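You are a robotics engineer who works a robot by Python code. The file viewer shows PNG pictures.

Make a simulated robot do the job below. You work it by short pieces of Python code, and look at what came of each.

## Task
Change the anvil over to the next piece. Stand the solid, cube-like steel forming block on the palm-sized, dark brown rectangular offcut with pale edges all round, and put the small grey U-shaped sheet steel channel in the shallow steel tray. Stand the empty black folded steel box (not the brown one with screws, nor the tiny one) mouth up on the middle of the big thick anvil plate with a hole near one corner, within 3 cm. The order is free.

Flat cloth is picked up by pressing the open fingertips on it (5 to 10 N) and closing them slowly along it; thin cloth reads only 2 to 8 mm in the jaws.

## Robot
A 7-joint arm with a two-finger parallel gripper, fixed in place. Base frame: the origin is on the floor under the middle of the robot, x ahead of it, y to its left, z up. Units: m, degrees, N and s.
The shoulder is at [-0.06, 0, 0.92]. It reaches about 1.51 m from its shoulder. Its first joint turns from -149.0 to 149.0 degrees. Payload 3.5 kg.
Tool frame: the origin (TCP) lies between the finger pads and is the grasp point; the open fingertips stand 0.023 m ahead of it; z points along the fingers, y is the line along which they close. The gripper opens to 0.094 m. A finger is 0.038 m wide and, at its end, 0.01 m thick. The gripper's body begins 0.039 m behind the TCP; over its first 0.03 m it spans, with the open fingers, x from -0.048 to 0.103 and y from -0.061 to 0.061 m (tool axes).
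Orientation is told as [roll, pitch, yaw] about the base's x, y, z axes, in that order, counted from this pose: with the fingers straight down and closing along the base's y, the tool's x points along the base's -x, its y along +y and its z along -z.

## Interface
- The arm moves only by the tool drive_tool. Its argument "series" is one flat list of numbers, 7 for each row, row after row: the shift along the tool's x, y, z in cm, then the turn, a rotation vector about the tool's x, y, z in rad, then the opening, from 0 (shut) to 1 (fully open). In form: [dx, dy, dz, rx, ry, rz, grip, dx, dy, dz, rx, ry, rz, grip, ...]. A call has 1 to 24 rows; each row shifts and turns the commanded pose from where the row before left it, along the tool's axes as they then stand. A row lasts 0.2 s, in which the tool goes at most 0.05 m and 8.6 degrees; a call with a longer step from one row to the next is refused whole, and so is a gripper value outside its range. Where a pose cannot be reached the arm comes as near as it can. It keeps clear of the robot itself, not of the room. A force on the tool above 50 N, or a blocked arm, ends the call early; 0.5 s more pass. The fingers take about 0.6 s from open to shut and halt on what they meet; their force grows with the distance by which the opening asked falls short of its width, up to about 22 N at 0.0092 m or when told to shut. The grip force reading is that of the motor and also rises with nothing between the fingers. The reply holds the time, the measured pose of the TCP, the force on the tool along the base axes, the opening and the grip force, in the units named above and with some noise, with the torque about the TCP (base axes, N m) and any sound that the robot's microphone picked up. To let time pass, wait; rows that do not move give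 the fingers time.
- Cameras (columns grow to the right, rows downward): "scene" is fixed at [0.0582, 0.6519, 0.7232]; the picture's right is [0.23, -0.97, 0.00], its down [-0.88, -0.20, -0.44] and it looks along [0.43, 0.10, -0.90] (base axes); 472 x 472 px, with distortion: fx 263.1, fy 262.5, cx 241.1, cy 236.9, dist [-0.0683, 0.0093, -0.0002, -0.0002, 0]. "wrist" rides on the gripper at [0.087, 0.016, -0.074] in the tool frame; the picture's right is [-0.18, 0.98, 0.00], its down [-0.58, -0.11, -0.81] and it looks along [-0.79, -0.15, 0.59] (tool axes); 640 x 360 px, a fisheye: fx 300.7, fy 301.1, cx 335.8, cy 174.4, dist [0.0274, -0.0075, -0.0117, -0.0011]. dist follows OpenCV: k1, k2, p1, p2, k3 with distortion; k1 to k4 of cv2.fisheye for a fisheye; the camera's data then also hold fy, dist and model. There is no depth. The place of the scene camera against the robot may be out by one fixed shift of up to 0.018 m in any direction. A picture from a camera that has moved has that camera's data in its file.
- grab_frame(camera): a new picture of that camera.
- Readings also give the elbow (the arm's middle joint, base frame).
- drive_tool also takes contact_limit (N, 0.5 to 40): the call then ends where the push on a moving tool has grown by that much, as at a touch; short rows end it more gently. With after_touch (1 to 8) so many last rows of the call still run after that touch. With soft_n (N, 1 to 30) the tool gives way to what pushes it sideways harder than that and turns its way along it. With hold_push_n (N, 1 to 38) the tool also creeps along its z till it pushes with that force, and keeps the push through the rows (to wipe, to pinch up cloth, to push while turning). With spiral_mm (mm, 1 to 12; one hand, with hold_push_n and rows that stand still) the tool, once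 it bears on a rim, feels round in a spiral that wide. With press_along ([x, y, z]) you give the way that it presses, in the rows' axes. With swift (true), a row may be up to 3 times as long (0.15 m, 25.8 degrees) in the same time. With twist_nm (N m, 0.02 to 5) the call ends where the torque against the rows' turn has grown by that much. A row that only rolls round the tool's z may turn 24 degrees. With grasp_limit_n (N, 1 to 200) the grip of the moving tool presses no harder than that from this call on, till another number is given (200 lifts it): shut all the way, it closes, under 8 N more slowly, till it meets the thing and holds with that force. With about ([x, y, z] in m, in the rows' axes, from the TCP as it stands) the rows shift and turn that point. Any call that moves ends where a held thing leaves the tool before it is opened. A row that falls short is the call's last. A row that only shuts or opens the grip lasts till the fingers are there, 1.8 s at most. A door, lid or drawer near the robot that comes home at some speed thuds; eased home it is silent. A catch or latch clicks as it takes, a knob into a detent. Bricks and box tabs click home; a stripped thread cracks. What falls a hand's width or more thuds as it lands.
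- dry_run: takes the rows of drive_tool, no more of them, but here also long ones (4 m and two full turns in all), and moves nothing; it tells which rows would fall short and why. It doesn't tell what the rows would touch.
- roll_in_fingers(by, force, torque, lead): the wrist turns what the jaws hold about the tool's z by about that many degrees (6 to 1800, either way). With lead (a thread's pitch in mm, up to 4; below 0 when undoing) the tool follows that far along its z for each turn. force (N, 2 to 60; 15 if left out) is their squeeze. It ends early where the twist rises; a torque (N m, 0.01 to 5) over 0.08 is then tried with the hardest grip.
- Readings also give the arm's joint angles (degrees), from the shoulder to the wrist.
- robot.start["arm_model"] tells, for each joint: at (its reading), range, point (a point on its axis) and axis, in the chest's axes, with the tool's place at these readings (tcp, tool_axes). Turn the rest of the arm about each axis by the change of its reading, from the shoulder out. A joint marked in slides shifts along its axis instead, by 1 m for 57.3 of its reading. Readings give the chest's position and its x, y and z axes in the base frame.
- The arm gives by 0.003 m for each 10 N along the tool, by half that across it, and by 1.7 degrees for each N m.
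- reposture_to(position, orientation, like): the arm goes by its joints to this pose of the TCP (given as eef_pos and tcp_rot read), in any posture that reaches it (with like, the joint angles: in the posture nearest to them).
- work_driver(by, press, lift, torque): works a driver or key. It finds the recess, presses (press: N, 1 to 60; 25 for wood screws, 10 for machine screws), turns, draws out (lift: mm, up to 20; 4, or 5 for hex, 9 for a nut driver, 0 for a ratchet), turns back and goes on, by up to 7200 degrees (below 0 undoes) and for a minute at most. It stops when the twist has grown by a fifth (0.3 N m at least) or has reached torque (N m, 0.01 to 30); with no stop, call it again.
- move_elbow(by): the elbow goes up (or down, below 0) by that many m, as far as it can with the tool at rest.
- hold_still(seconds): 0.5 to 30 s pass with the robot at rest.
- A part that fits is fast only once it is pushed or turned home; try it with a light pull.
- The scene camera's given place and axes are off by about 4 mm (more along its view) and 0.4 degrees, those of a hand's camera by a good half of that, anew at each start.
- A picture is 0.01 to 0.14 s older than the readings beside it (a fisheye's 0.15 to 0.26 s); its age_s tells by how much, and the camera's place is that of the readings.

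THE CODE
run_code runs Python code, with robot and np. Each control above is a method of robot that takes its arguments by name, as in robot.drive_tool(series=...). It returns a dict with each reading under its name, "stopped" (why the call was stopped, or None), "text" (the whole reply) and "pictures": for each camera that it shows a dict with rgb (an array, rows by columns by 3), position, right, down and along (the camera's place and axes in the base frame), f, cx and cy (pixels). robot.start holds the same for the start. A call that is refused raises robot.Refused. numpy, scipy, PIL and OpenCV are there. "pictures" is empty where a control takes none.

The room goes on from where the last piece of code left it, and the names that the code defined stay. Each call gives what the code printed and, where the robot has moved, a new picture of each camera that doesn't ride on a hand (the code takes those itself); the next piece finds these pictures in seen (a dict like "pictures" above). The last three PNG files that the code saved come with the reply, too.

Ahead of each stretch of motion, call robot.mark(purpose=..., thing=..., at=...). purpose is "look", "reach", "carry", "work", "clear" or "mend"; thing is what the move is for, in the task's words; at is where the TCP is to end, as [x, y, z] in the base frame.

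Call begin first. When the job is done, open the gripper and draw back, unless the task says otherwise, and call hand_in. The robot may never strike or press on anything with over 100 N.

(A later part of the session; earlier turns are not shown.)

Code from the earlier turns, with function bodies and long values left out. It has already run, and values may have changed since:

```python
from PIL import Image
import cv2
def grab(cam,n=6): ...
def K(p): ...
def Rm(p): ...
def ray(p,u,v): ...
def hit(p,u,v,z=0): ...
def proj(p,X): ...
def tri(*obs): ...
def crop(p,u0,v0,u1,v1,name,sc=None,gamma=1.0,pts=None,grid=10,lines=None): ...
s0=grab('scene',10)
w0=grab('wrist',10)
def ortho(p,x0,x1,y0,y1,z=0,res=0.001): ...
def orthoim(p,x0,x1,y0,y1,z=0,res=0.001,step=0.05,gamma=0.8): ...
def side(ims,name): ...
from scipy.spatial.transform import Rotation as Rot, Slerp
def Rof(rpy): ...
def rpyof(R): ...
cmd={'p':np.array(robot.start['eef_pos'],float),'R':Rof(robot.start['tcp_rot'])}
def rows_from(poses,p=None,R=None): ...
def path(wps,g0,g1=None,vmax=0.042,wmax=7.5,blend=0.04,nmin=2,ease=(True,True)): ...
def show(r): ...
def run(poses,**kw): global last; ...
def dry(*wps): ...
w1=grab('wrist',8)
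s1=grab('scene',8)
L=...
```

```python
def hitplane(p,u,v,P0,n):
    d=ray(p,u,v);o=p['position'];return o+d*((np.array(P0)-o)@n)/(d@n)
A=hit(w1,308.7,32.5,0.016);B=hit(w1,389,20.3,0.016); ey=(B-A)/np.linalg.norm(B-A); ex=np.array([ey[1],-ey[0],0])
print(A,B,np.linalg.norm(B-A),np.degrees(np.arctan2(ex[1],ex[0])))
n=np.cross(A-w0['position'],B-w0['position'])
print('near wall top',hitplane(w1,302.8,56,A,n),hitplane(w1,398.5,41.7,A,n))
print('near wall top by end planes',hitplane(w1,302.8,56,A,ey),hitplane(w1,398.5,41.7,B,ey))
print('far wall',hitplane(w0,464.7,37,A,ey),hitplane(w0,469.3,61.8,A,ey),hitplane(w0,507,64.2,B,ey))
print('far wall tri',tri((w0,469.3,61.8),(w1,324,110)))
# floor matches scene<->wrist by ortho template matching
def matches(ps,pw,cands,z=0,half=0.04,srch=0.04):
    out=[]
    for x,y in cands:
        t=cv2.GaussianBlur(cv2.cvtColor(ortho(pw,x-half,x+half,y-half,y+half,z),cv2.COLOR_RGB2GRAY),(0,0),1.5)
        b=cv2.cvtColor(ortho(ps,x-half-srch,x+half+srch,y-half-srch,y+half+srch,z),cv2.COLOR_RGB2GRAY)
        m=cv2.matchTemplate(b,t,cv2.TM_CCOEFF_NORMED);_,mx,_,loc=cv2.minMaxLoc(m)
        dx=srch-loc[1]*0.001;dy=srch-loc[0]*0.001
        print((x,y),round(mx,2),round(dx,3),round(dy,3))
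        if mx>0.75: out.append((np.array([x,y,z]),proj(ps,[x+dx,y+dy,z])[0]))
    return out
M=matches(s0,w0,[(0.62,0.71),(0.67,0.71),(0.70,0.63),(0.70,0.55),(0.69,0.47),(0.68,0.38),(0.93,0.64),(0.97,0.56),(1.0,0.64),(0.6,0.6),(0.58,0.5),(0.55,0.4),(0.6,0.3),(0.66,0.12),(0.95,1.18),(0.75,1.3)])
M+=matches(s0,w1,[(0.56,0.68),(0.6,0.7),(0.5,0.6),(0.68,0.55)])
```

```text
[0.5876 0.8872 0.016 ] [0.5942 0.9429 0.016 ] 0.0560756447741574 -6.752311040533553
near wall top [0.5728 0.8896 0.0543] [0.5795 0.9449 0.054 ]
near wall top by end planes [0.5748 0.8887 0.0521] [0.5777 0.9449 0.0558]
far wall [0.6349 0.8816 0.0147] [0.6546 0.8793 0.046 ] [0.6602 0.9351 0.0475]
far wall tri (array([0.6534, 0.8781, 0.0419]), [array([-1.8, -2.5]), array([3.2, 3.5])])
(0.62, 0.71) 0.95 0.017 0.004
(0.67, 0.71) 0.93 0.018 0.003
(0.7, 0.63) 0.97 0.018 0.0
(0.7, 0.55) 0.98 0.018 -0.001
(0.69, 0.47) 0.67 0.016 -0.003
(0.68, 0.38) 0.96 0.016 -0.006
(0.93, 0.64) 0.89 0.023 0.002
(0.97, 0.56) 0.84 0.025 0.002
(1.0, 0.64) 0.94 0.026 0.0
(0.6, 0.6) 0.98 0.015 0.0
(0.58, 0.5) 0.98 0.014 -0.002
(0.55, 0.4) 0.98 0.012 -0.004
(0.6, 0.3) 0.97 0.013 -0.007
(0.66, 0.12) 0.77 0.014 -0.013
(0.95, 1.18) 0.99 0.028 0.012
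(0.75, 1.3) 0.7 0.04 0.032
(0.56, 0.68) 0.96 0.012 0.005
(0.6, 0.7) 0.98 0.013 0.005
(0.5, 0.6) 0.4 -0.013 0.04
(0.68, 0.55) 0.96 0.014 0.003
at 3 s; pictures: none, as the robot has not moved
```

```python
from scipy.optimize import least_squares
def adj_s(p,x):
    q=dict(p);R=Rot.from_rotvec(x[3:6]).as_matrix();q['position']=p['position']+x[:3]
    for k in('right','down','along'):q[k]=R@p[k]
    return q
def adj_w(p,x):
    q=dict(p);M_=Rm(p);q['position']=p['position']+M_@x[:3];N=M_@Rot.from_rotvec(x[3:6]).as_matrix()
    q['right'],q['down'],q['along']=N.T
    return q
def pair(pa,pb,cands,z=0,half=0.04,srch=0.04,blur=1.5,thr=0.85):
    """template from pb searched in pa"""
    out=[]
    for x,y in cands:
        t=cv2.GaussianBlur(cv2.cvtColor(ortho(pb,x-half,x+half,y-half,y+half,z),cv2.COLOR_RGB2GRAY),(0,0),blur)
        if t.std()<3: continue
        b=cv2.cvtColor(ortho(pa,x-half-srch,x+half+srch,y-half-srch,y+half+srch,z),cv2.COLOR_RGB2GRAY)
        m=cv2.matchTemplate(b,t,cv2.TM_CCOEFF_NORMED);_,mx,_,loc=cv2.minMaxLoc(m)
        dx=srch-loc[1]*0.001;dy=srch-loc[0]*0.001
        if mx>thr and max(abs(dx),abs(dy))<srch-0.002: out.append((pa,proj(pa,[x+dx,y+dy,z])[0],pb,proj(pb,[x,y,z])[0],z))
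    return out
PR=pair(s0,w0,[(0.62,0.71),(0.67,0.71),(0.70,0.63),(0.70,0.55),(0.68,0.38),(1.0,0.64),(0.6,0.6),(0.58,0.5),(0.55,0.4),(0.6,0.3),(0.95,1.18)])
PR+=pair(s1,w0,[(0.95,1.18),(0.99,1.16)])
PR+=pair(s0,w1,[(0.56,0.68),(0.6,0.7),(0.68,0.55),(0.6,0.6),(0.58,0.5),(0.95,1.22),(0.66,0.38)])
PR+=pair(w0,w1,[(0.62,0.71),(0.68,0.55),(0.6,0.6),(0.58,0.5),(0.7,0.63),(0.88,0.83),(0.93,0.83)],srch=0.02,blur=0.5)
def fit(PR):
    def res(x):
        r=[]
        for pa,ua,pb,ub,z in PR:
            f=lambda p:adj_w(p,x[6:]) if p['model']=='fisheye' else adj_s(p,x[:6])
            X=hit(f(pb),*ub,z); r+=list((proj(f(pa),X)[0]-ua)/0.5)
        return np.r_[r,x[:3]/0.01,x[3:6]/np.radians(0.35),x[6:9]/0.002,x[9:]/np.radians(0.2)]
    o=least_squares(res,np.zeros(12),loss='soft_l1',x_scale=0.003)
    C=np.linalg.inv(o.jac.T@o.jac)
    print(len(PR),o.x[:3],np.degrees(o.x[3:6]),o.x[6:9],np.degrees(o.x[9:]),'rms',np.sqrt(np.mean(o.fun[:-12]**2))*0.5,'sd',np.sqrt(np.diag(C)))
    return o.x
cal=fit(PR)
S=adj_s(s0,cal[:6]);W0=adj_w(w0,cal[6:]);W1=adj_w(w1,cal[6:])
for k,(a,b) in L.items(): print(k,tri((W0,*a),(W1,*b)))
oc=np.array([hit(S,*a,0.002) for a in [(150.7,297.5),(165.5,318.5),(130.8,346),(116.5,323)]]);print('offcut',oc,oc.mean(0),np.linalg.norm(oc-np.roll(oc,1,0),axis=1))
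pl=np.array([hit(S,*a,0.015) for a in [(145,118.2),(248.5,134.8),(231.2,209),(107.5,190)]]);print('plate',pl,pl.mean(0),np.linalg.norm(pl-np.roll(pl,1,0),axis=1))
# finger shape in the tool frame
Rt=Rof(robot.start['tcp_rot']);pt=np.array(robot.start['eef_pos'])
for uv,y in [((448,74.5),0.047),((443,137),0.047),((223.5,108),-0.047),((255,160),-0.047),((490,178),0.047),((193,209),-0.047)]:
    print(Rt.T@(hitplane(W0,*uv,pt+Rt@[0,y,0],Rt[:,1])-pt))
```

```text
25 [-0.0047 -0.0066 -0.0169] [0.3171 0.0222 0.0198] [-0.0014 -0.0017 -0.0019] [-0.0924 -0.2425  0.3867] rms 0.303186544690826 sd [0.0044 0.0046 0.0043 0.0041 0.0044 0.0033 0.0025 0.0012 0.0028 0.0023
 0.0025 0.0017]
top nr (array([0.5886, 0.8883, 0.0578]), [array([0.3, 0.4]), array([-0.6, -0.6])])
top nl (array([0.5942, 0.9391, 0.0585]), [array([0.3, 0.4]), array([-0.8, -0.8])])
top fl (array([0.6373, 0.9326, 0.0612]), [array([0.8, 0.8]), array([-1.5, -1.4])])
top fr (array([0.6318, 0.8827, 0.0595]), [array([1.1, 1.3]), array([-2. , -1.9])])
wall top nr (array([0.5811, 0.8809, 0.0363]), [array([1.9, 2.9]), array([-4.3, -4.5])])
wall top nl (array([0.5919, 0.9407, 0.0299]), [array([3.8, 4.3]), array([-8.1, -7.4])])
wall bot nr (array([0.5864, 0.8862, 0.0141]), [array([-0.2, -0.4]), array([0.4, 0.5])])
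pink1 (array([ 0.578 ,  0.6943, -0.0001]), [array([-0.2, -0.5]), array([0.4, 0.4])])
pink2 (array([0.5713, 0.7236, 0.0005]), [array([-0.3, -0.7]), array([0.6, 0.7])])
pink3 (array([ 0.6492,  0.7396, -0.0012]), [array([0.2, 0.2]), array([-0.3, -0.3])])
pink4 (array([0.6535, 0.712 , 0.0017]), [array([-0.2, -0.4]), array([0.3, 0.4])])
sq (array([0.6431, 0.6821, 0.0001]), [array([-0. , -0.1]), array([0.1, 0.1])])
plate fl (array([0.7922, 1.2024, 0.0171]), [array([0.6, 0.2]), array([-0.8, -0.4])])
offcut [[0.1532 0.9237 0.002 ]
 [0.1101 0.8654 0.002 ]
 [0.024  0.929  0.002 ]
 [0.0678 0.9882 0.002 ]] [0.0888 0.9266 0.002 ] [0.107  0.0725 0.107  0.0737]
plate [[0.7955 1.2024 0.015 ]
 [0.7903 0.792  0.015 ]
 [0.4666 0.7762 0.015 ]
 [0.4492 1.1906 0.015 ]] [0.6254 0.9903 0.015 ] [0.3464 0.4104 0.3241 0.4148]
[0.0157 0.047  0.0264]
[-0.0211  0.047   0.0252]
[ 0.0208 -0.047   0.0205]
[-0.0149 -0.047   0.0203]
[ 0.0161  0.047  -0.0256]
[ 0.02   -0.047  -0.0278]
at 3 s; pictures: none, as the robot has not moved
```

```python
def tz(rpy): return Rof(rpy)[:,2]
rpyB=(0,-25,-6.9); gB=np.array([0.6073,0.9116,0.0605])
print(dry(((0.3,0.97,0.13),(0,-25,-60)),((0.089,0.932,0.1),(0,-25,-84)),((0.089,0.932,0.03),(0,-25,-84))))
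robot.mark(purpose='reach',thing='steel forming block',at=list(gB))
r=run(path([(gB-0.04*tz(rpyB),rpyB),(gB,rpyB)],1.0,0.82,vmax=0.022,blend=0.02))
w2=grab('wrist',6)
Image.fromarray(w2['rgb']).resize((1280,720),Image.LANCZOS).save('w.png')
```

```text
would fall short: row 3 (row 3: the arm would meet the robot's body; short by 0.013 m and 0.0 degrees; no clear posture reaches the last pose from here)
{'stopped': None, 'time_s': 4.3, 'eef_pos': [0.6062, 0.9126, 0.0626], 'tcp_rot': [-0.1, -25.0, -6.8], 'wrist_force': [0.1, 0.4, 0.6], 'torque': [0.0, 0.02, -0.01], 'grip_width': 0.0765, 'gripper_force': 0.0, 'joint angles': [-57.1, 57.5, 20.5, 23.0, -29.8, -50.0, 81.9]}
["joints allow a turn about the tool's z of: [90.0, -250.0]"]
at 4 s; pictures: scene, w.png
```

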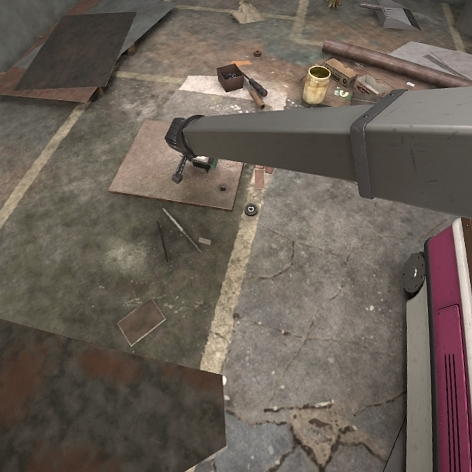

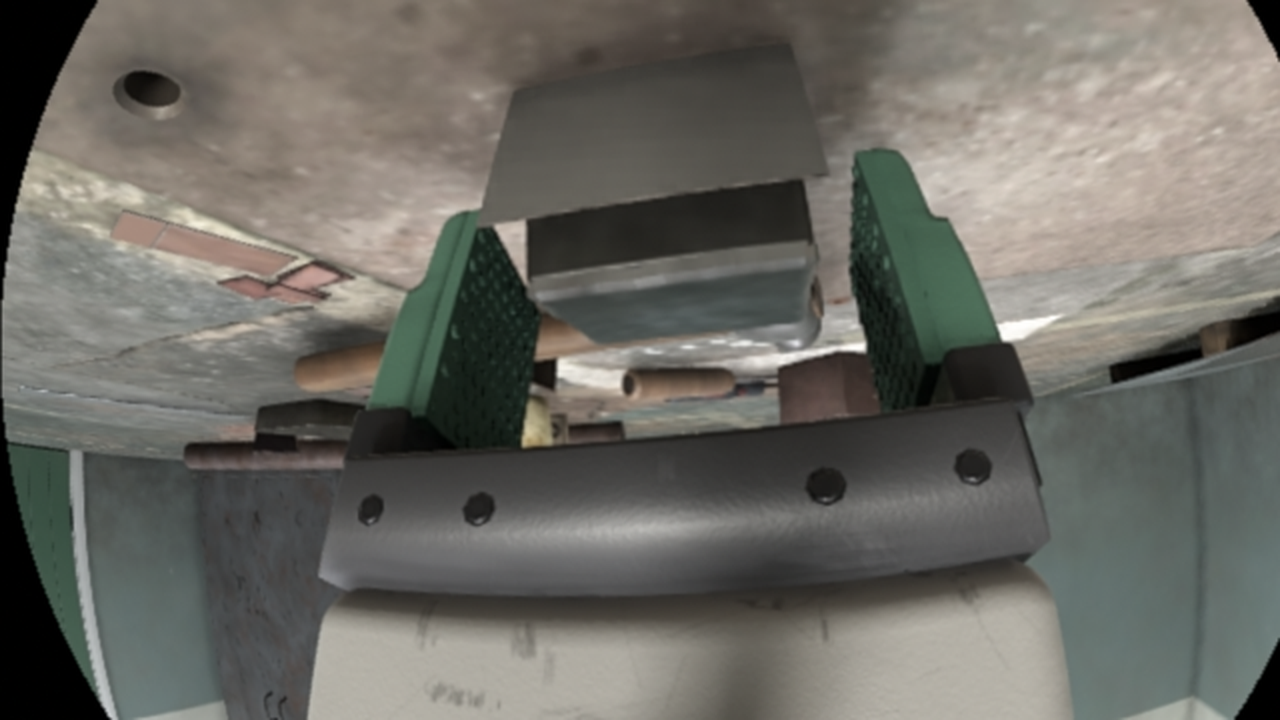

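```python
W2=adj_w(w2,cal[6:])
r=robot.grab_frame(camera='wrist');print(r['text'])
L2={'top nr':((485,20.5),(314,81),(265,146)),'top nl':((522,24.8),(396.5,69.5),(408,127)),'top fl':((512.5,55),(397,113),(400,159)),'top fr':((477,51.5),(329.5,121),(297,171))}
for k,(a,b,c) in L2.items(): print(k,tri((W0,*a),(W1,*b),(W2,*c)))
for k,(b,c) in {'wtr':((302.8,56),(238.5,114)),'wtl':((398.5,41.7),(414.5,87.5)),'wbr':((308.7,32.5),(257,45)),'wbl':((389,20.3),(395,21)),'hole':((192,15),(74,46.5))}.items(): print(k,tri((W1,*b),(W2,*c)))
crop(w2,200,10,470,200,'a.png',gamma=0.7)
```

```text
taken
top nr (array([0.5887, 0.8883, 0.0576]), [array([0.2, 0.4]), array([-0.4, -0.8]), array([-0.2,  0.2])])
top nl (array([0.5944, 0.9389, 0.0581]), [array([0.1, 0.4]), array([-1. , -1.1]), array([1.3, 0.8])])
top fl (array([0.6387, 0.9327, 0.0592]), [array([0.1, 0.8]), array([-1.5, -2.7]), array([1.8, 2.5])])
top fr (array([0.6321, 0.8825, 0.0586]), [array([0.6, 1.1]), array([-2.3, -2.6]), array([1.4, 1.4])])
wtr (array([0.5727, 0.8877, 0.0507]), [array([0.1, 0. ]), array([-0.1, -0. ])])
wtl (array([0.5796, 0.9434, 0.051 ]), [array([-1.3,  0.3]), array([ 2.6, -0.4])])
wbr (array([0.5855, 0.8863, 0.0147]), [array([0.1, 0.1]), array([-0.2, -0.1])])
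wbl (array([0.5922, 0.9417, 0.0151]), [array([-0.6,  0.1]), array([ 1.1, -0.2])])
hole (array([0.5375, 0.8191, 0.0119]), [array([0.3, 0.6]), array([-0.6, -0.8])])
a.png scale 5 origin 200 10
at 4 s; pictures: a.png
```

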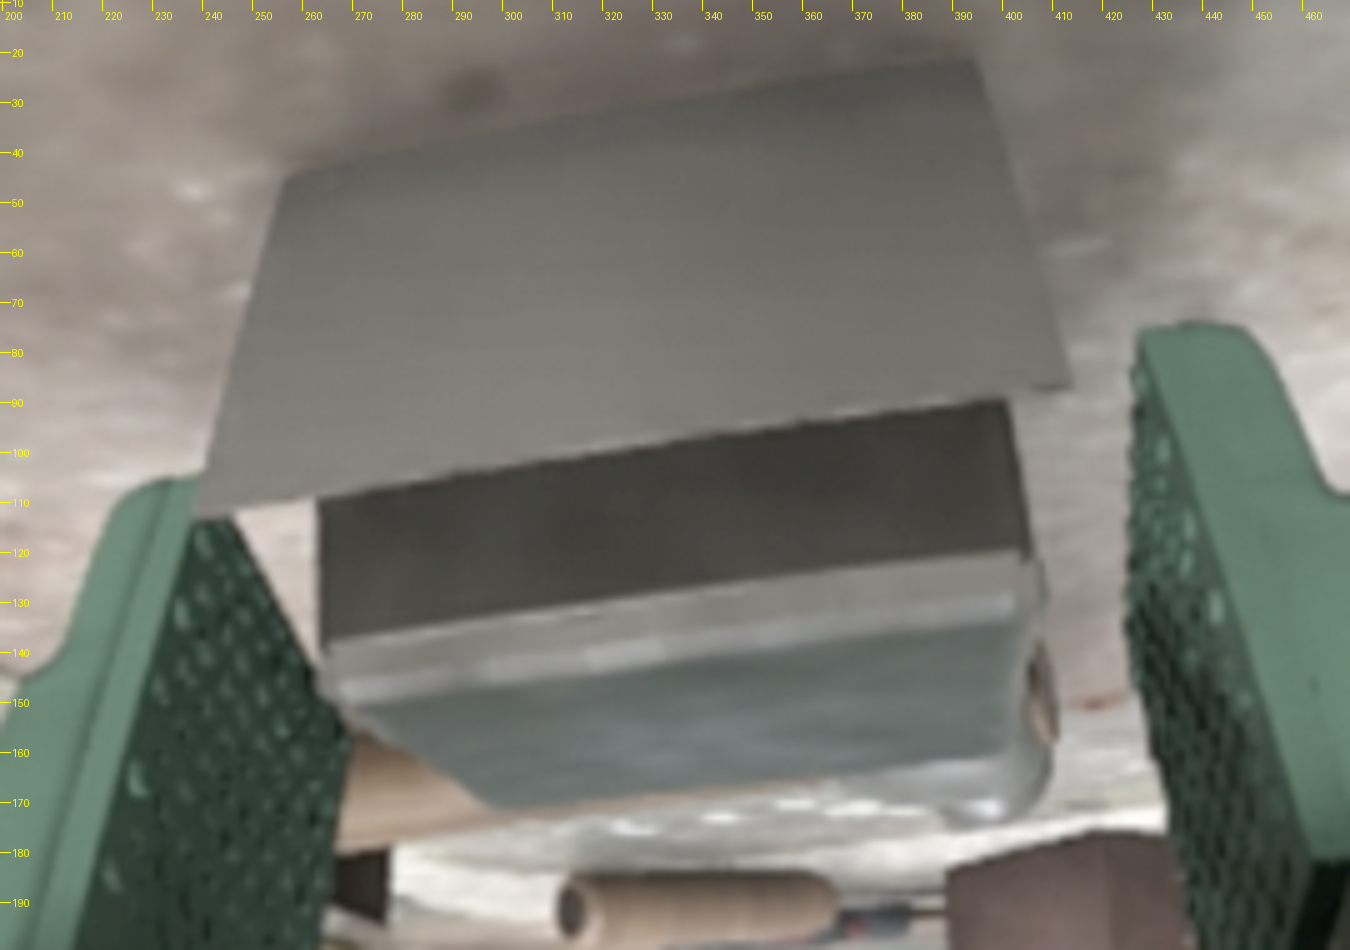

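```python
g=cmd['p']+0.003*tz(rpyB)+np.array([0,-0.001,0])
robot.mark(purpose='reach',thing='steel forming block',at=list(g))
r=run([(g,Rof(rpyB),0.7),(g,Rof(rpyB),0.0),(g,Rof(rpyB),0.0)])
pickB=np.array(r['eef_pos'])
w3=grab('wrist',4)
if 0.045<r['grip_width']<0.0535:
    robot.mark(purpose='carry',thing='steel forming block',at=[0.089,0.932,0.048])
    r=run(path([(g+[0,0,0.07],rpyB)],0.0,vmax=0.025))
w4=grab('wrist',4)
Image.fromarray(np.vstack([w3['rgb'],w4['rgb']])).resize((1120,1260),Image.LANCZOS).save('w.png')
```

```text
{'stopped': None, 'time_s': 5.5, 'eef_pos': [0.6084, 0.9103, 0.0603], 'tcp_rot': [0.1, -25.0, -6.9], 'wrist_force': [0.5, -0.3, 1.8], 'torque': [0.06, 0.03, 0.04], 'grip_width': 0.0521, 'gripper_force': 22.2, 'joint angles': [-57.0, 57.4, 20.5, 23.1, -29.7, -49.7, 81.9]}
['mean force: [0.23, -0.79, 1.8]', "joints allow a turn about the tool's z of: [90.0, -250.0]"]
{'stopped': None, 'time_s': 7.0, 'eef_pos': [0.6071, 0.9103, 0.1298], 'tcp_rot': [0.0, -25.0, -6.9], 'wrist_force': [-0.2, 0.4, -8.7], 'torque': [0.03, 0.03, -0.04], 'grip_width': 0.0521, 'gripper_force': 21.9, 'joint angles': [-57.0, 60.0, 19.5, 22.0, -28.6, -52.1, 80.1]}
["joints allow a turn about the tool's z of: [90.0, -250.0]"]
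at 7 s; pictures: scene, w.png
```

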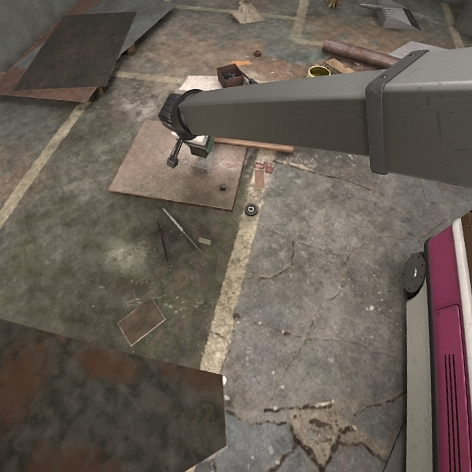

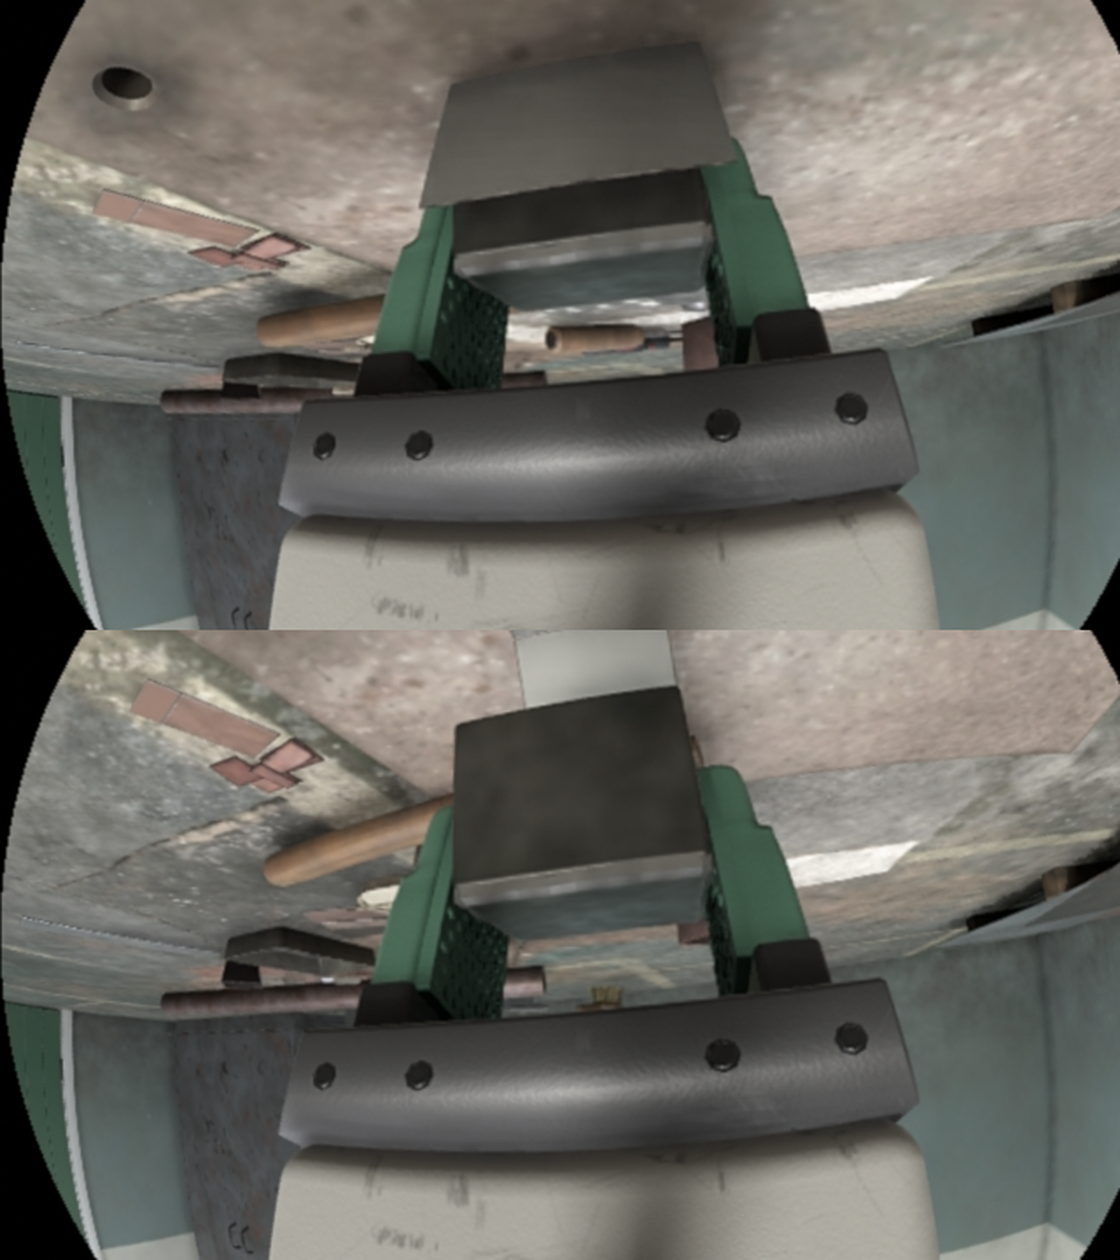

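```python
Rt0=Rof(robot.start['tcp_rot']);pt0=np.array(robot.start['eef_pos'])
def wcam(p,rpy):
    R=Rof(rpy)@Rt0.T;q=dict(W0);q['position']=np.array(p)+R@(W0['position']-pt0)
    for k in('right','down','along'):q[k]=R@W0[k]
    return q
wp=(0.24,0.985,0.105);wr=(0,-25,-80)
print(proj(wcam(wp,wr),oc))
poses=path([(wp,wr)],0.0,vmax=0.04)
print(robot.dry_run(series=rows_from(poses))['text'],len(poses))
robot.mark(purpose='carry',thing='steel forming block',at=[0.089,0.932,0.048])
r=run(poses)
w5=grab('wrist',8);s5=grab('scene',8)
Image.fromarray(w5['rgb']).resize((1280,720),Image.LANCZOS).save('w.png')
Image.fromarray(s5['rgb']).resize((1416,1416),Image.LANCZOS).save('s.png')
```

```text
[[208.755   56.0165]
 [189.4962  97.7929]
 [ 79.285   85.5016]
 [ 69.5219  36.1674]]
every row is in reach 12
{'stopped': None, 'time_s': 9.8, 'eef_pos': [0.2392, 0.9864, 0.1052], 'tcp_rot': [0.2, -25.2, -79.8], 'wrist_force': [-1.2, 0.2, -8.1], 'torque': [0.01, -0.03, -0.01], 'grip_width': 0.0521, 'gripper_force': 21.8, 'joint angles': [-74.9, 59.1, 20.0, 22.2, -10.7, -82.1, 158.3]}
["joints allow a turn about the tool's z of: [10.0, -330.0]"]
at 10 s; pictures: scene, w.png, s.png
```

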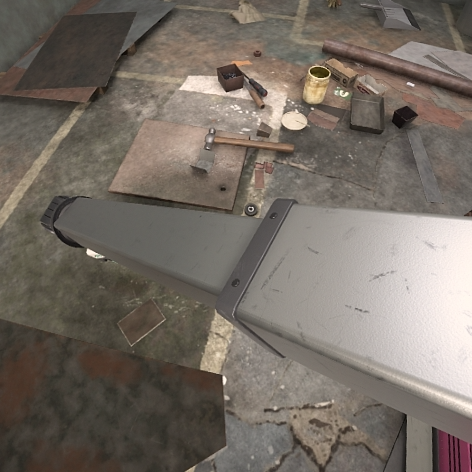

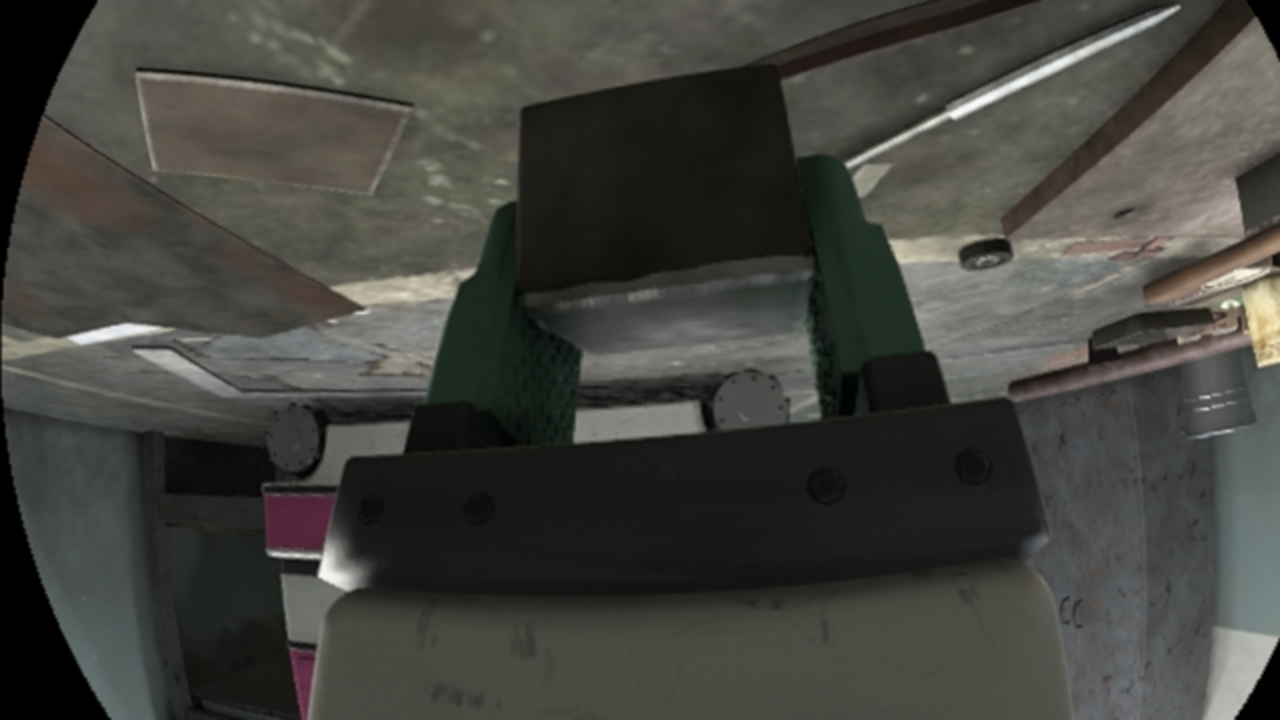

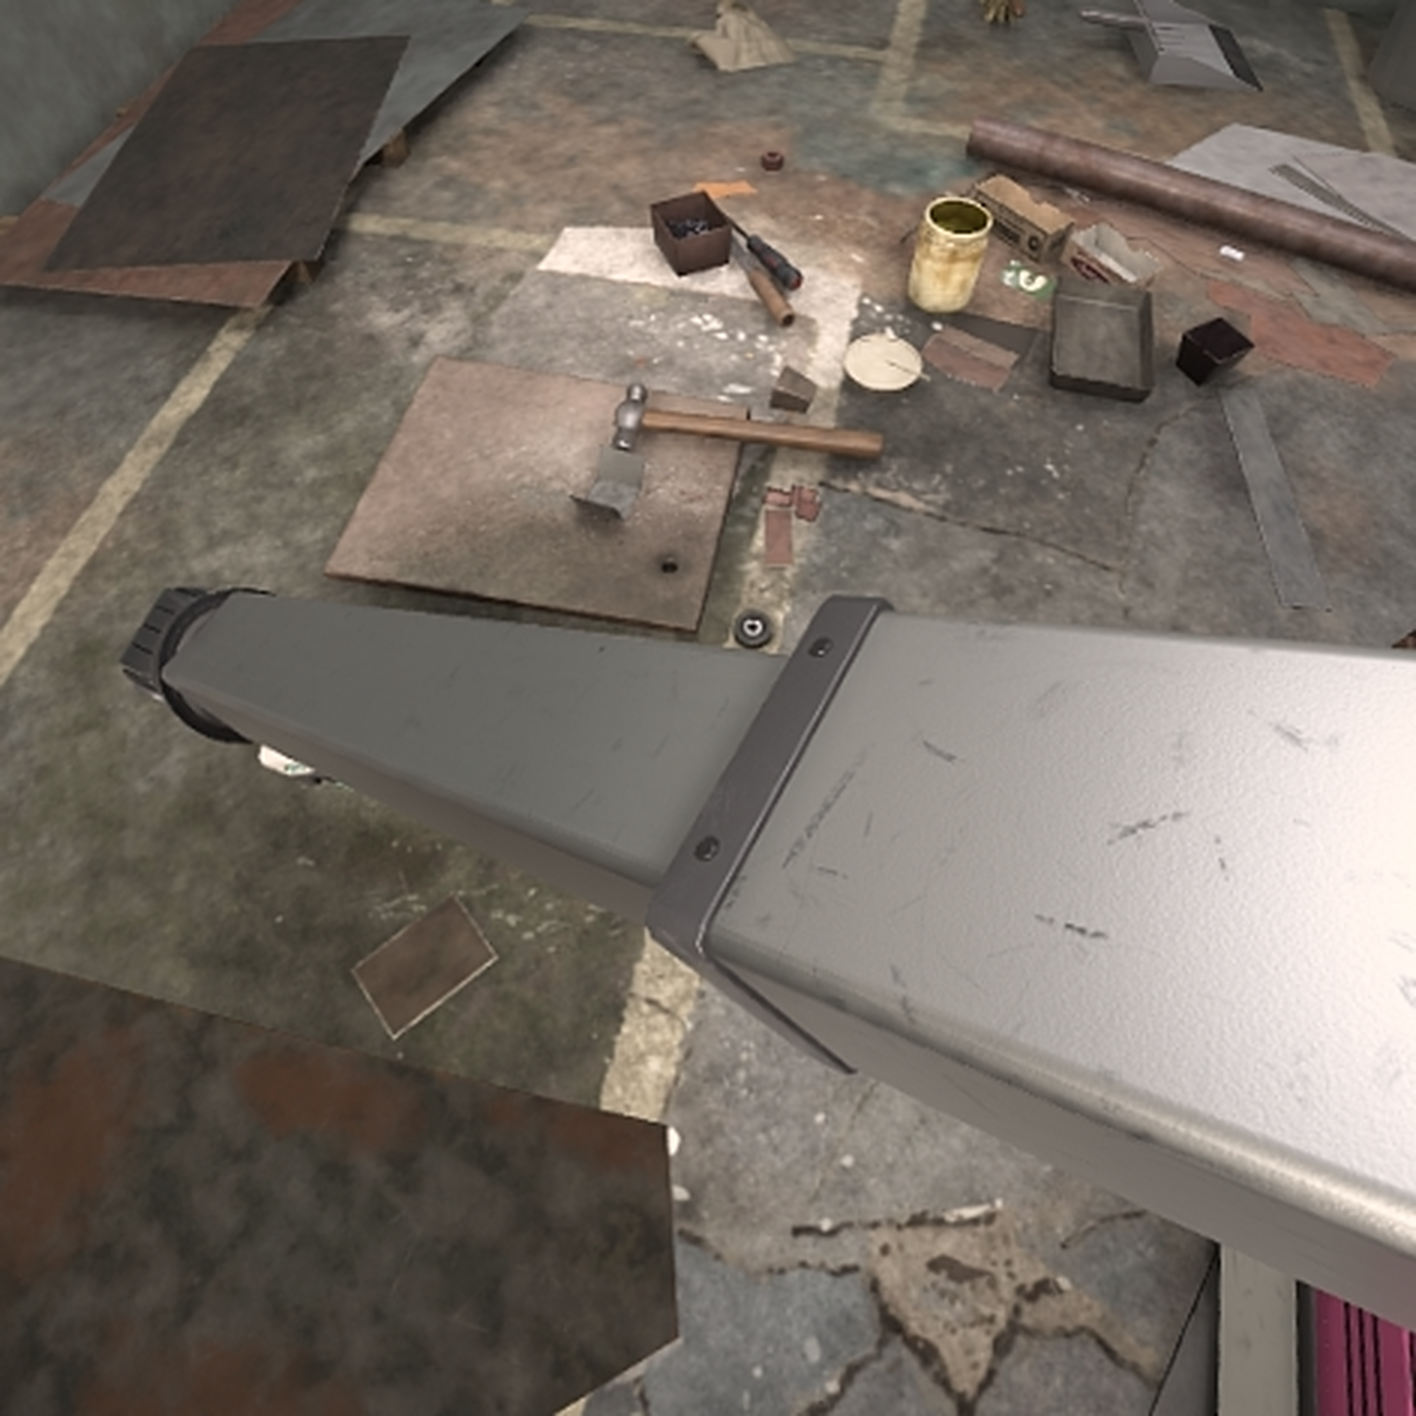

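```python
ocs=[(150.7,297.5),(165.5,318.5),(130.8,346),(116.5,323)];ocw=[(206,53),(186,96),(76.5,85),(67.7,35.5)]
PR2=PR+[(s0,np.array(a),w5,np.array(b),0.002) for a,b in zip(ocs,ocw)]+[(s0,np.array([222,374.7]),w5,np.array([182.5,154.3]),0.002)]
cal=fit(PR2)
S=adj_s(s0,cal[:6]);S5=adj_s(s5,cal[:6]);W0,W1,W2,W3,W4,W5=[adj_w(w,cal[6:]) for w in(w0,w1,w2,w3,w4,w5)]
oc=np.array([tri((S,*a),(W5,*b))[0] for a,b in zip(ocs,ocw)]);print(oc,oc.mean(0))
print(np.mean([hit(W5,*b,0.002) for b in ocw],0),np.mean([hit(w5,*b,0.002) for b in ocw],0))
bt=np.array([tri((W0,*a),(W1,*b),(W2,*c))[0] for a,b,c in L2.values()]);print(bt,bt.mean(0),bt.mean(0)-pickB)
# bottom near corners of the held block
Rn=Rof(last['tcp_rot']);pn=np.array(last['eef_pos']);Rz=Rot.from_euler('z',last['tcp_rot'][2],degrees=True).as_matrix()
for uv,y in [((261,53),-0.026),((388,32),0.026),((261,146),-0.026),((406,128),0.026),((293,175),-0.024),((402,163),0.024)]:
    print(Rz.T@(hitplane(W5,*uv,pn+Rn@[0,y,0],Rn[:,1])-pn))
crop(W5,50,10,430,190,'a.png',gamma=0.6,pts=oc,grid=20)
side([Image.fromarray((255*(w['rgb'][10:200,230:440]/255.)**0.6).astype(np.uint8)).resize((630,570),Image.BICUBIC) for w in(w3,w4,w5)],'b.png')
crop(S5,180,120,240,180,'c.png',gamma=0.9)
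```

```text
30 [-0.0085 -0.0022 -0.0173] [ 0.1837 -0.1734  0.0237] [ 0.0009 -0.0034 -0.0031] [-0.2911 -0.1807  0.3474] rms 0.3478149081493064 sd [0.0028 0.0034 0.003  0.0038 0.0038 0.0025 0.0014 0.0008 0.0009 0.002
 0.0023 0.0015]
[[0.152  0.9264 0.0014]
 [0.1083 0.8681 0.0022]
 [0.0225 0.9311 0.0028]
 [0.0666 0.9899 0.0024]] [0.0873 0.9289 0.0022]
[0.087  0.9286 0.002 ] [0.083  0.9215 0.002 ]
[[0.5883 0.891  0.0569]
 [0.594  0.9417 0.0573]
 [0.6383 0.9355 0.0586]
 [0.6317 0.8852 0.0581]] [0.6131 0.9134 0.0577] [ 0.0047  0.0031 -0.0026]
[-0.0163 -0.0259 -0.045 ]
[-0.011   0.0261 -0.048 ]
[-0.0158 -0.026  -0.005 ]
[-0.0137  0.026  -0.005 ]
[ 0.0152 -0.024   0.0004]
[0.0014 0.024  0.0039]
a.png scale 3 origin 50 10
c.png scale 20 origin 180 120
at 10 s; pictures: a.png, b.png, c.png
```

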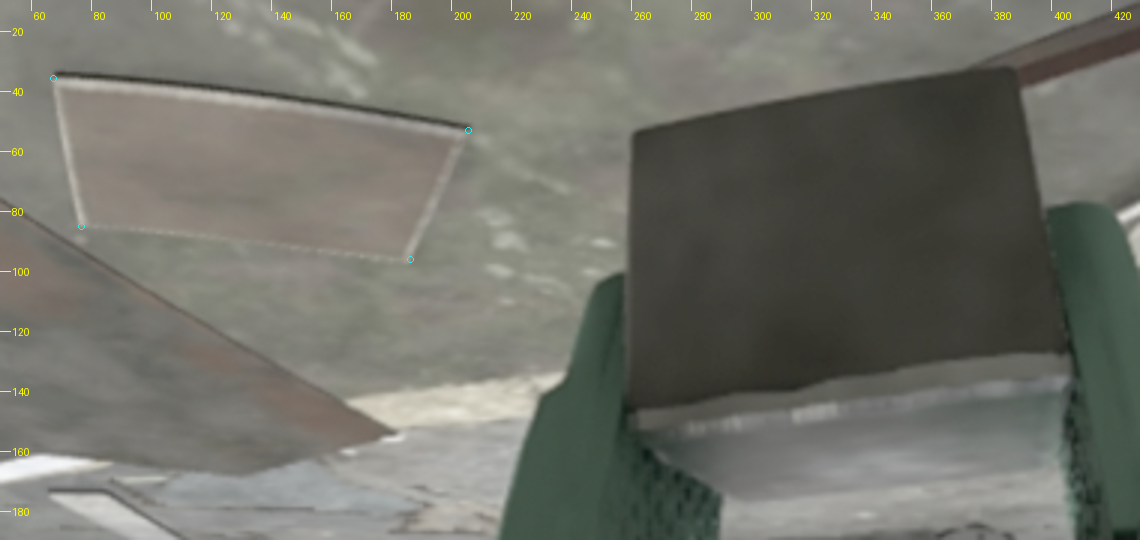

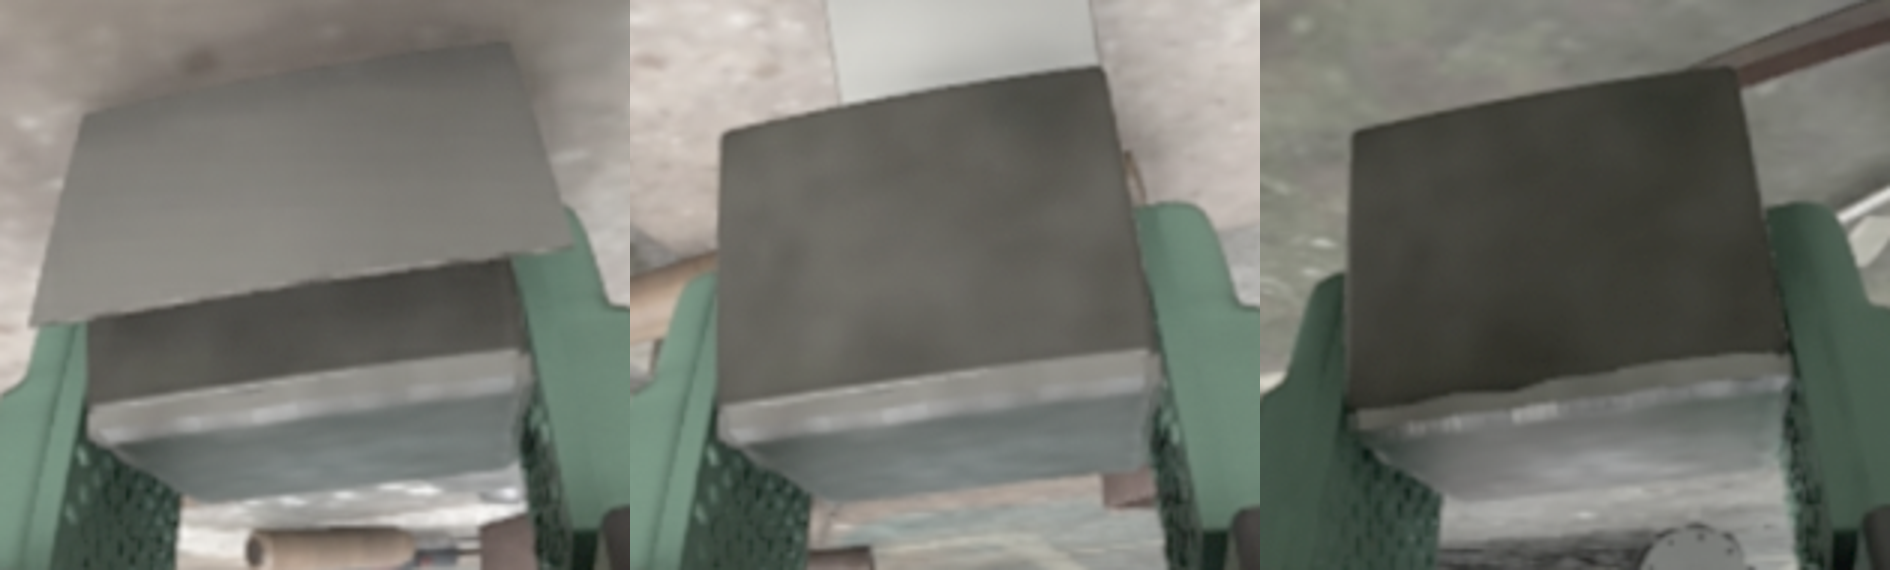

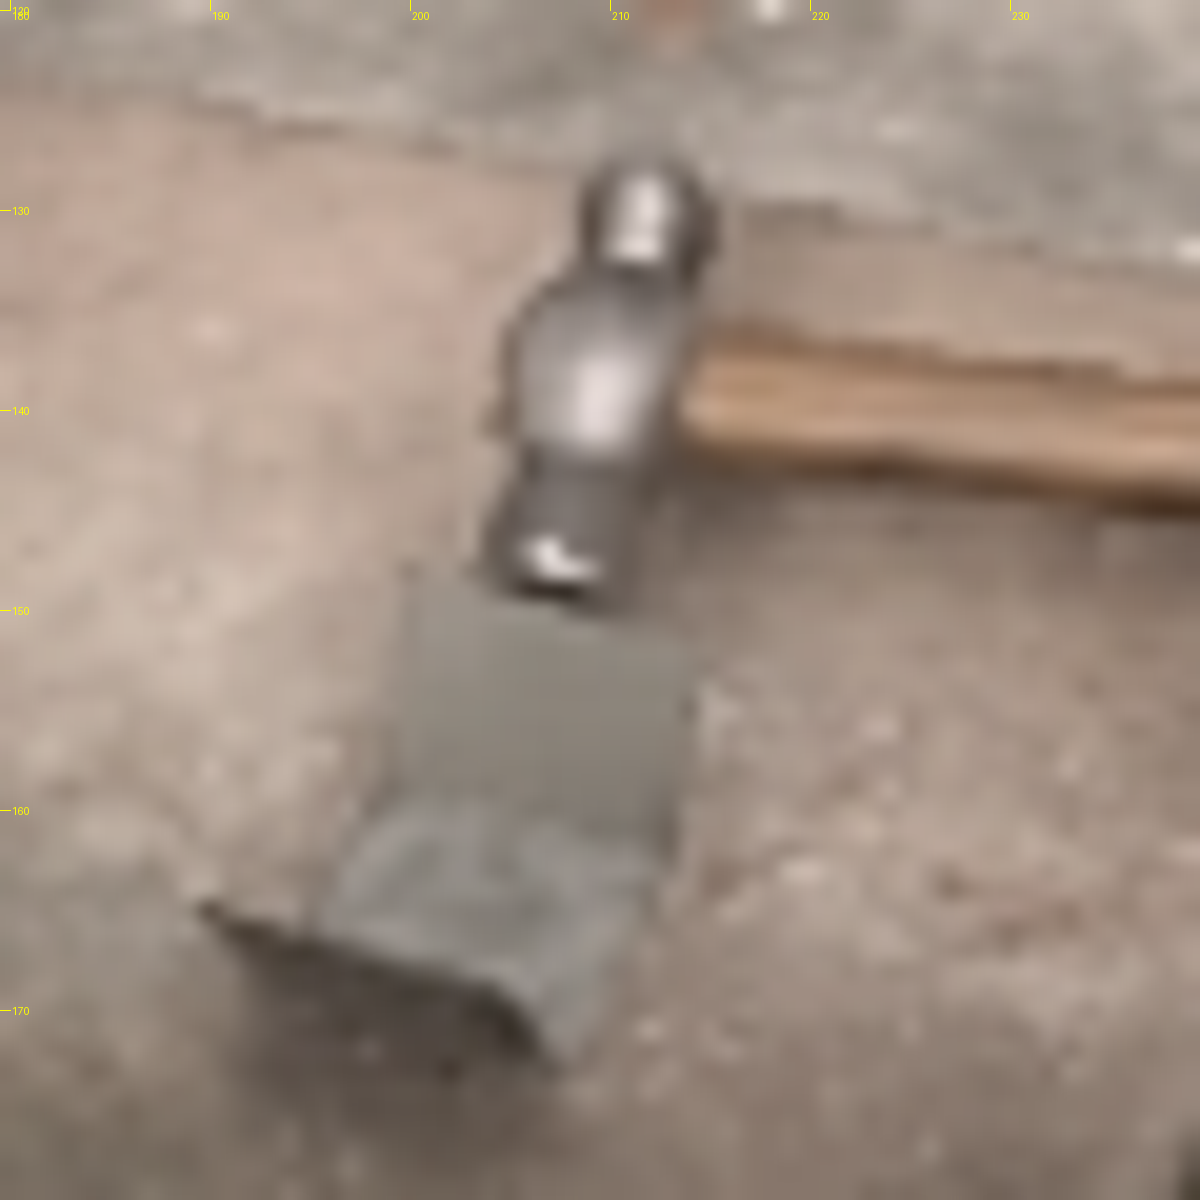

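```python
rpyP=(0,-25,-83);pP=np.array([0.0848,0.9333,0.0485])
poses=path([(pP+[0.012,0.004,0.03],rpyP),(pP+[0,0,0.011],rpyP)],0.0,vmax=0.035,blend=0.02)
print(robot.dry_run(series=rows_from(poses+[(pP-[0,0,0.02],Rof(rpyP),0)]))['text'],len(poses))
robot.mark(purpose='carry',thing='steel forming block',at=list(pP))
r=run(poses)
w6=grab('wrist',6);W6=adj_w(w6,cal[6:])
crop(W6,0,0,640,360,'w.png',gamma=0.7,pts=oc,grid=40)
```

```text
would fall short: row 8 (row 8: the arm would meet the robot's body; short by 0.014 m and 0.0 degrees; no clear posture reaches the last pose from here) 7
{'stopped': None, 'time_s': 11.6, 'eef_pos': [0.084, 0.9319, 0.0608], 'tcp_rot': [0.1, -24.9, -82.9], 'wrist_force': [0.9, 0.6, -7.6], 'torque': [0.02, 0.0, -0.01], 'grip_width': 0.0521, 'gripper_force': 22.0, 'joint angles': [-82.3, 55.3, 18.8, 20.9, -6.3, -79.5, 167.7]}
["joints allow a turn about the tool's z of: [0.0, -340.0]"]
w.png scale 2 origin 0 0
at 12 s; pictures: scene, w.png
```

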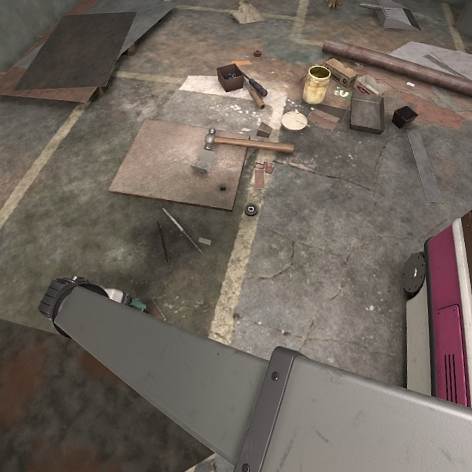

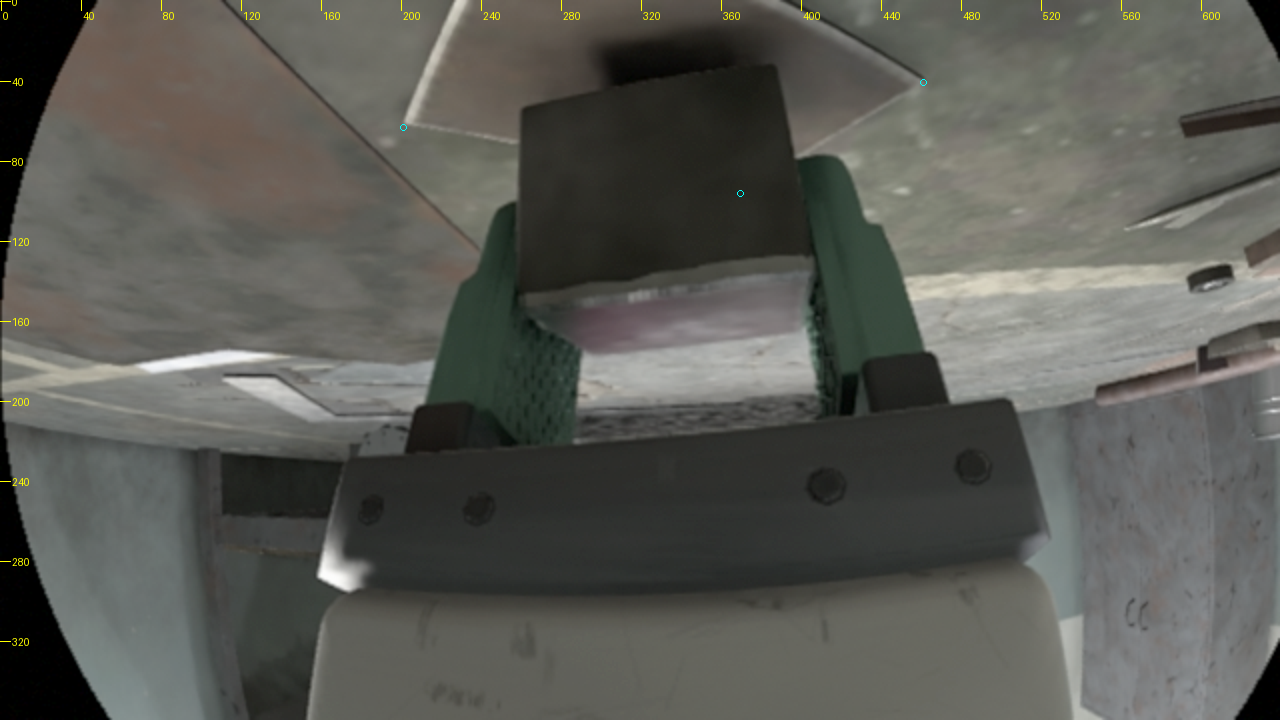

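```python
robot.mark(purpose='carry',thing='steel forming block',at=list(pP))
p0=cmd['p'].copy();p1=np.array([0.0846,0.9343,0.0435])
r=run([(p0+(p1-p0)*t,Rof(rpyP),0.0) for t in (0.28,0.52,0.7,0.85,1)],contact_limit=6)
w7=grab('wrist',4);W7=adj_w(w7,cal[6:])
crop(W7,0,0,640,360,'w.png',gamma=0.7,pts=oc,grid=40)
```

```text
{'stopped': None, 'time_s': 12.8, 'eef_pos': [0.0844, 0.9342, 0.0467], 'tcp_rot': [0.1, -25.0, -82.8], 'wrist_force': [-0.6, -1.2, -5.2], 'torque': [0.05, 0.05, 0.04], 'grip_width': 0.0521, 'gripper_force': 21.9, 'joint angles': [-82.4, 54.8, 19.0, 21.1, -6.3, -79.1, 167.7]}
["joints allow a turn about the tool's z of: [0.0, -340.0]"]
w.png scale 2 origin 0 0
at 13 s; pictures: scene, w.png
```

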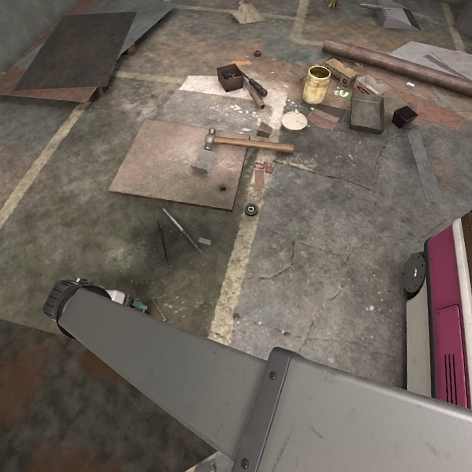

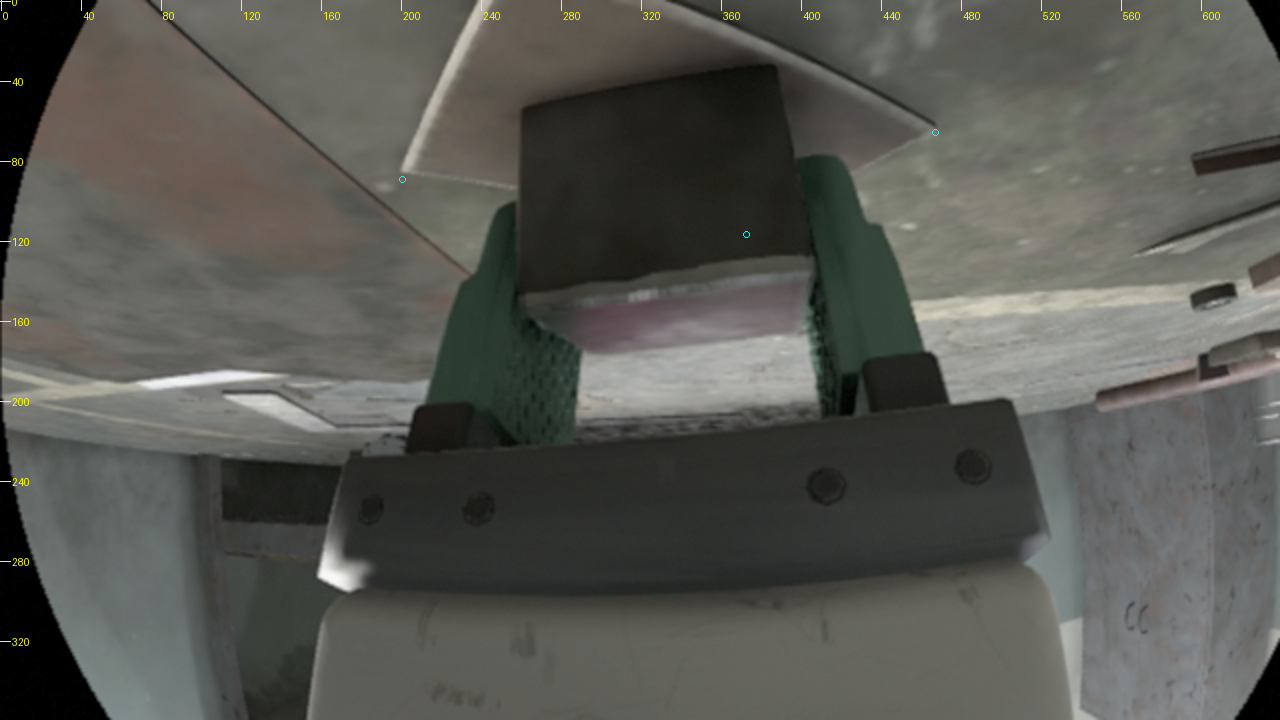

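```python
rpyC=(19.6,0,-96.9);gC=np.array([0.5762,0.9156,0.0505])
robot.mark(purpose='clear',thing='steel forming block',at=list(cmd['p']+[0,0.008,0.05]))
p0=cmd['p'].copy()
r=run([(p0,Rof(rpyP),0.8)])
poses=path([(p0+[0,0.008,0.062],rpyP),(gC-0.06*tz(rpyC)+[-0.02,0,0.004],rpyC),(gC-0.048*tz(rpyC),rpyC)],0.8,vmax=0.046,blend=0.025)
n=len(poses);poses=[(p,R,float(np.interp(i,[0,4,n-4,n],[0.8,0.8,0.36,0.36]))) for i,(p,R,g) in enumerate(poses)]
print(robot.dry_run(series=rows_from(poses))['text'],n,[p for p,_,_ in poses[:5]])
if r['grip_width']>0.068:
    robot.mark(purpose='reach',thing='U-shaped sheet steel channel',at=list(gC))
    r=run(poses)
w8=grab('wrist',6);W8=adj_w(w8,cal[6:]);s8=grab('scene',8);S8=adj_s(s8,cal[:6])
ch=np.array([[0.5727,0.8877,0.0507],[0.5796,0.9434,0.051],[0.5855,0.8863,0.0147],[0.5922,0.9417,0.0151]])
crop(W8,0,0,640,360,'w.png',gamma=0.8,pts=ch,grid=40)
crop(S8,105,285,180,360,'c.png',gamma=0.7)
```

```text
{'stopped': None, 'time_s': 13.6, 'eef_pos': [0.0841, 0.933, 0.0452], 'tcp_rot': [0.1, -25.1, -82.9], 'wrist_force': [0.5, -0.5, -0.7], 'torque': [0.01, -0.02, 0.0], 'grip_width': 0.0749, 'gripper_force': 0.3, 'joint angles': [-82.4, 54.8, 19.1, 21.2, -6.4, -79.1, 167.8]}
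['mean force: [-0.07, 0.07, -1.11]', "joints allow a turn about the tool's z of: [0.0, -340.0]"]
every row is in reach 14 [array([0.0846, 0.9363, 0.0591]), array([0.0855, 0.9402, 0.0893]), array([0.1141, 0.9407, 0.1059]), array([0.1589, 0.9383, 0.1064]), array([0.2037, 0.9359, 0.107 ])]
{'stopped': None, 'time_s': 16.8, 'eef_pos': [0.5604, 0.9185, 0.0973], 'tcp_rot': [19.6, -0.2, -96.6], 'wrist_force': [-0.4, 0.3, -0.6], 'torque': [-0.01, 0.03, 0.04], 'grip_width': 0.034, 'gripper_force': 0.1, 'joint angles': [-58.7, 58.7, 19.9, 21.7, -22.7, -52.6, 168.2]}
["joints allow a turn about the tool's z of: [0.0, -340.0]"]
w.png scale 2 origin 0 0
c.png scale 16 origin 105 285
at 17 s; pictures: scene, w.png, c.png
```

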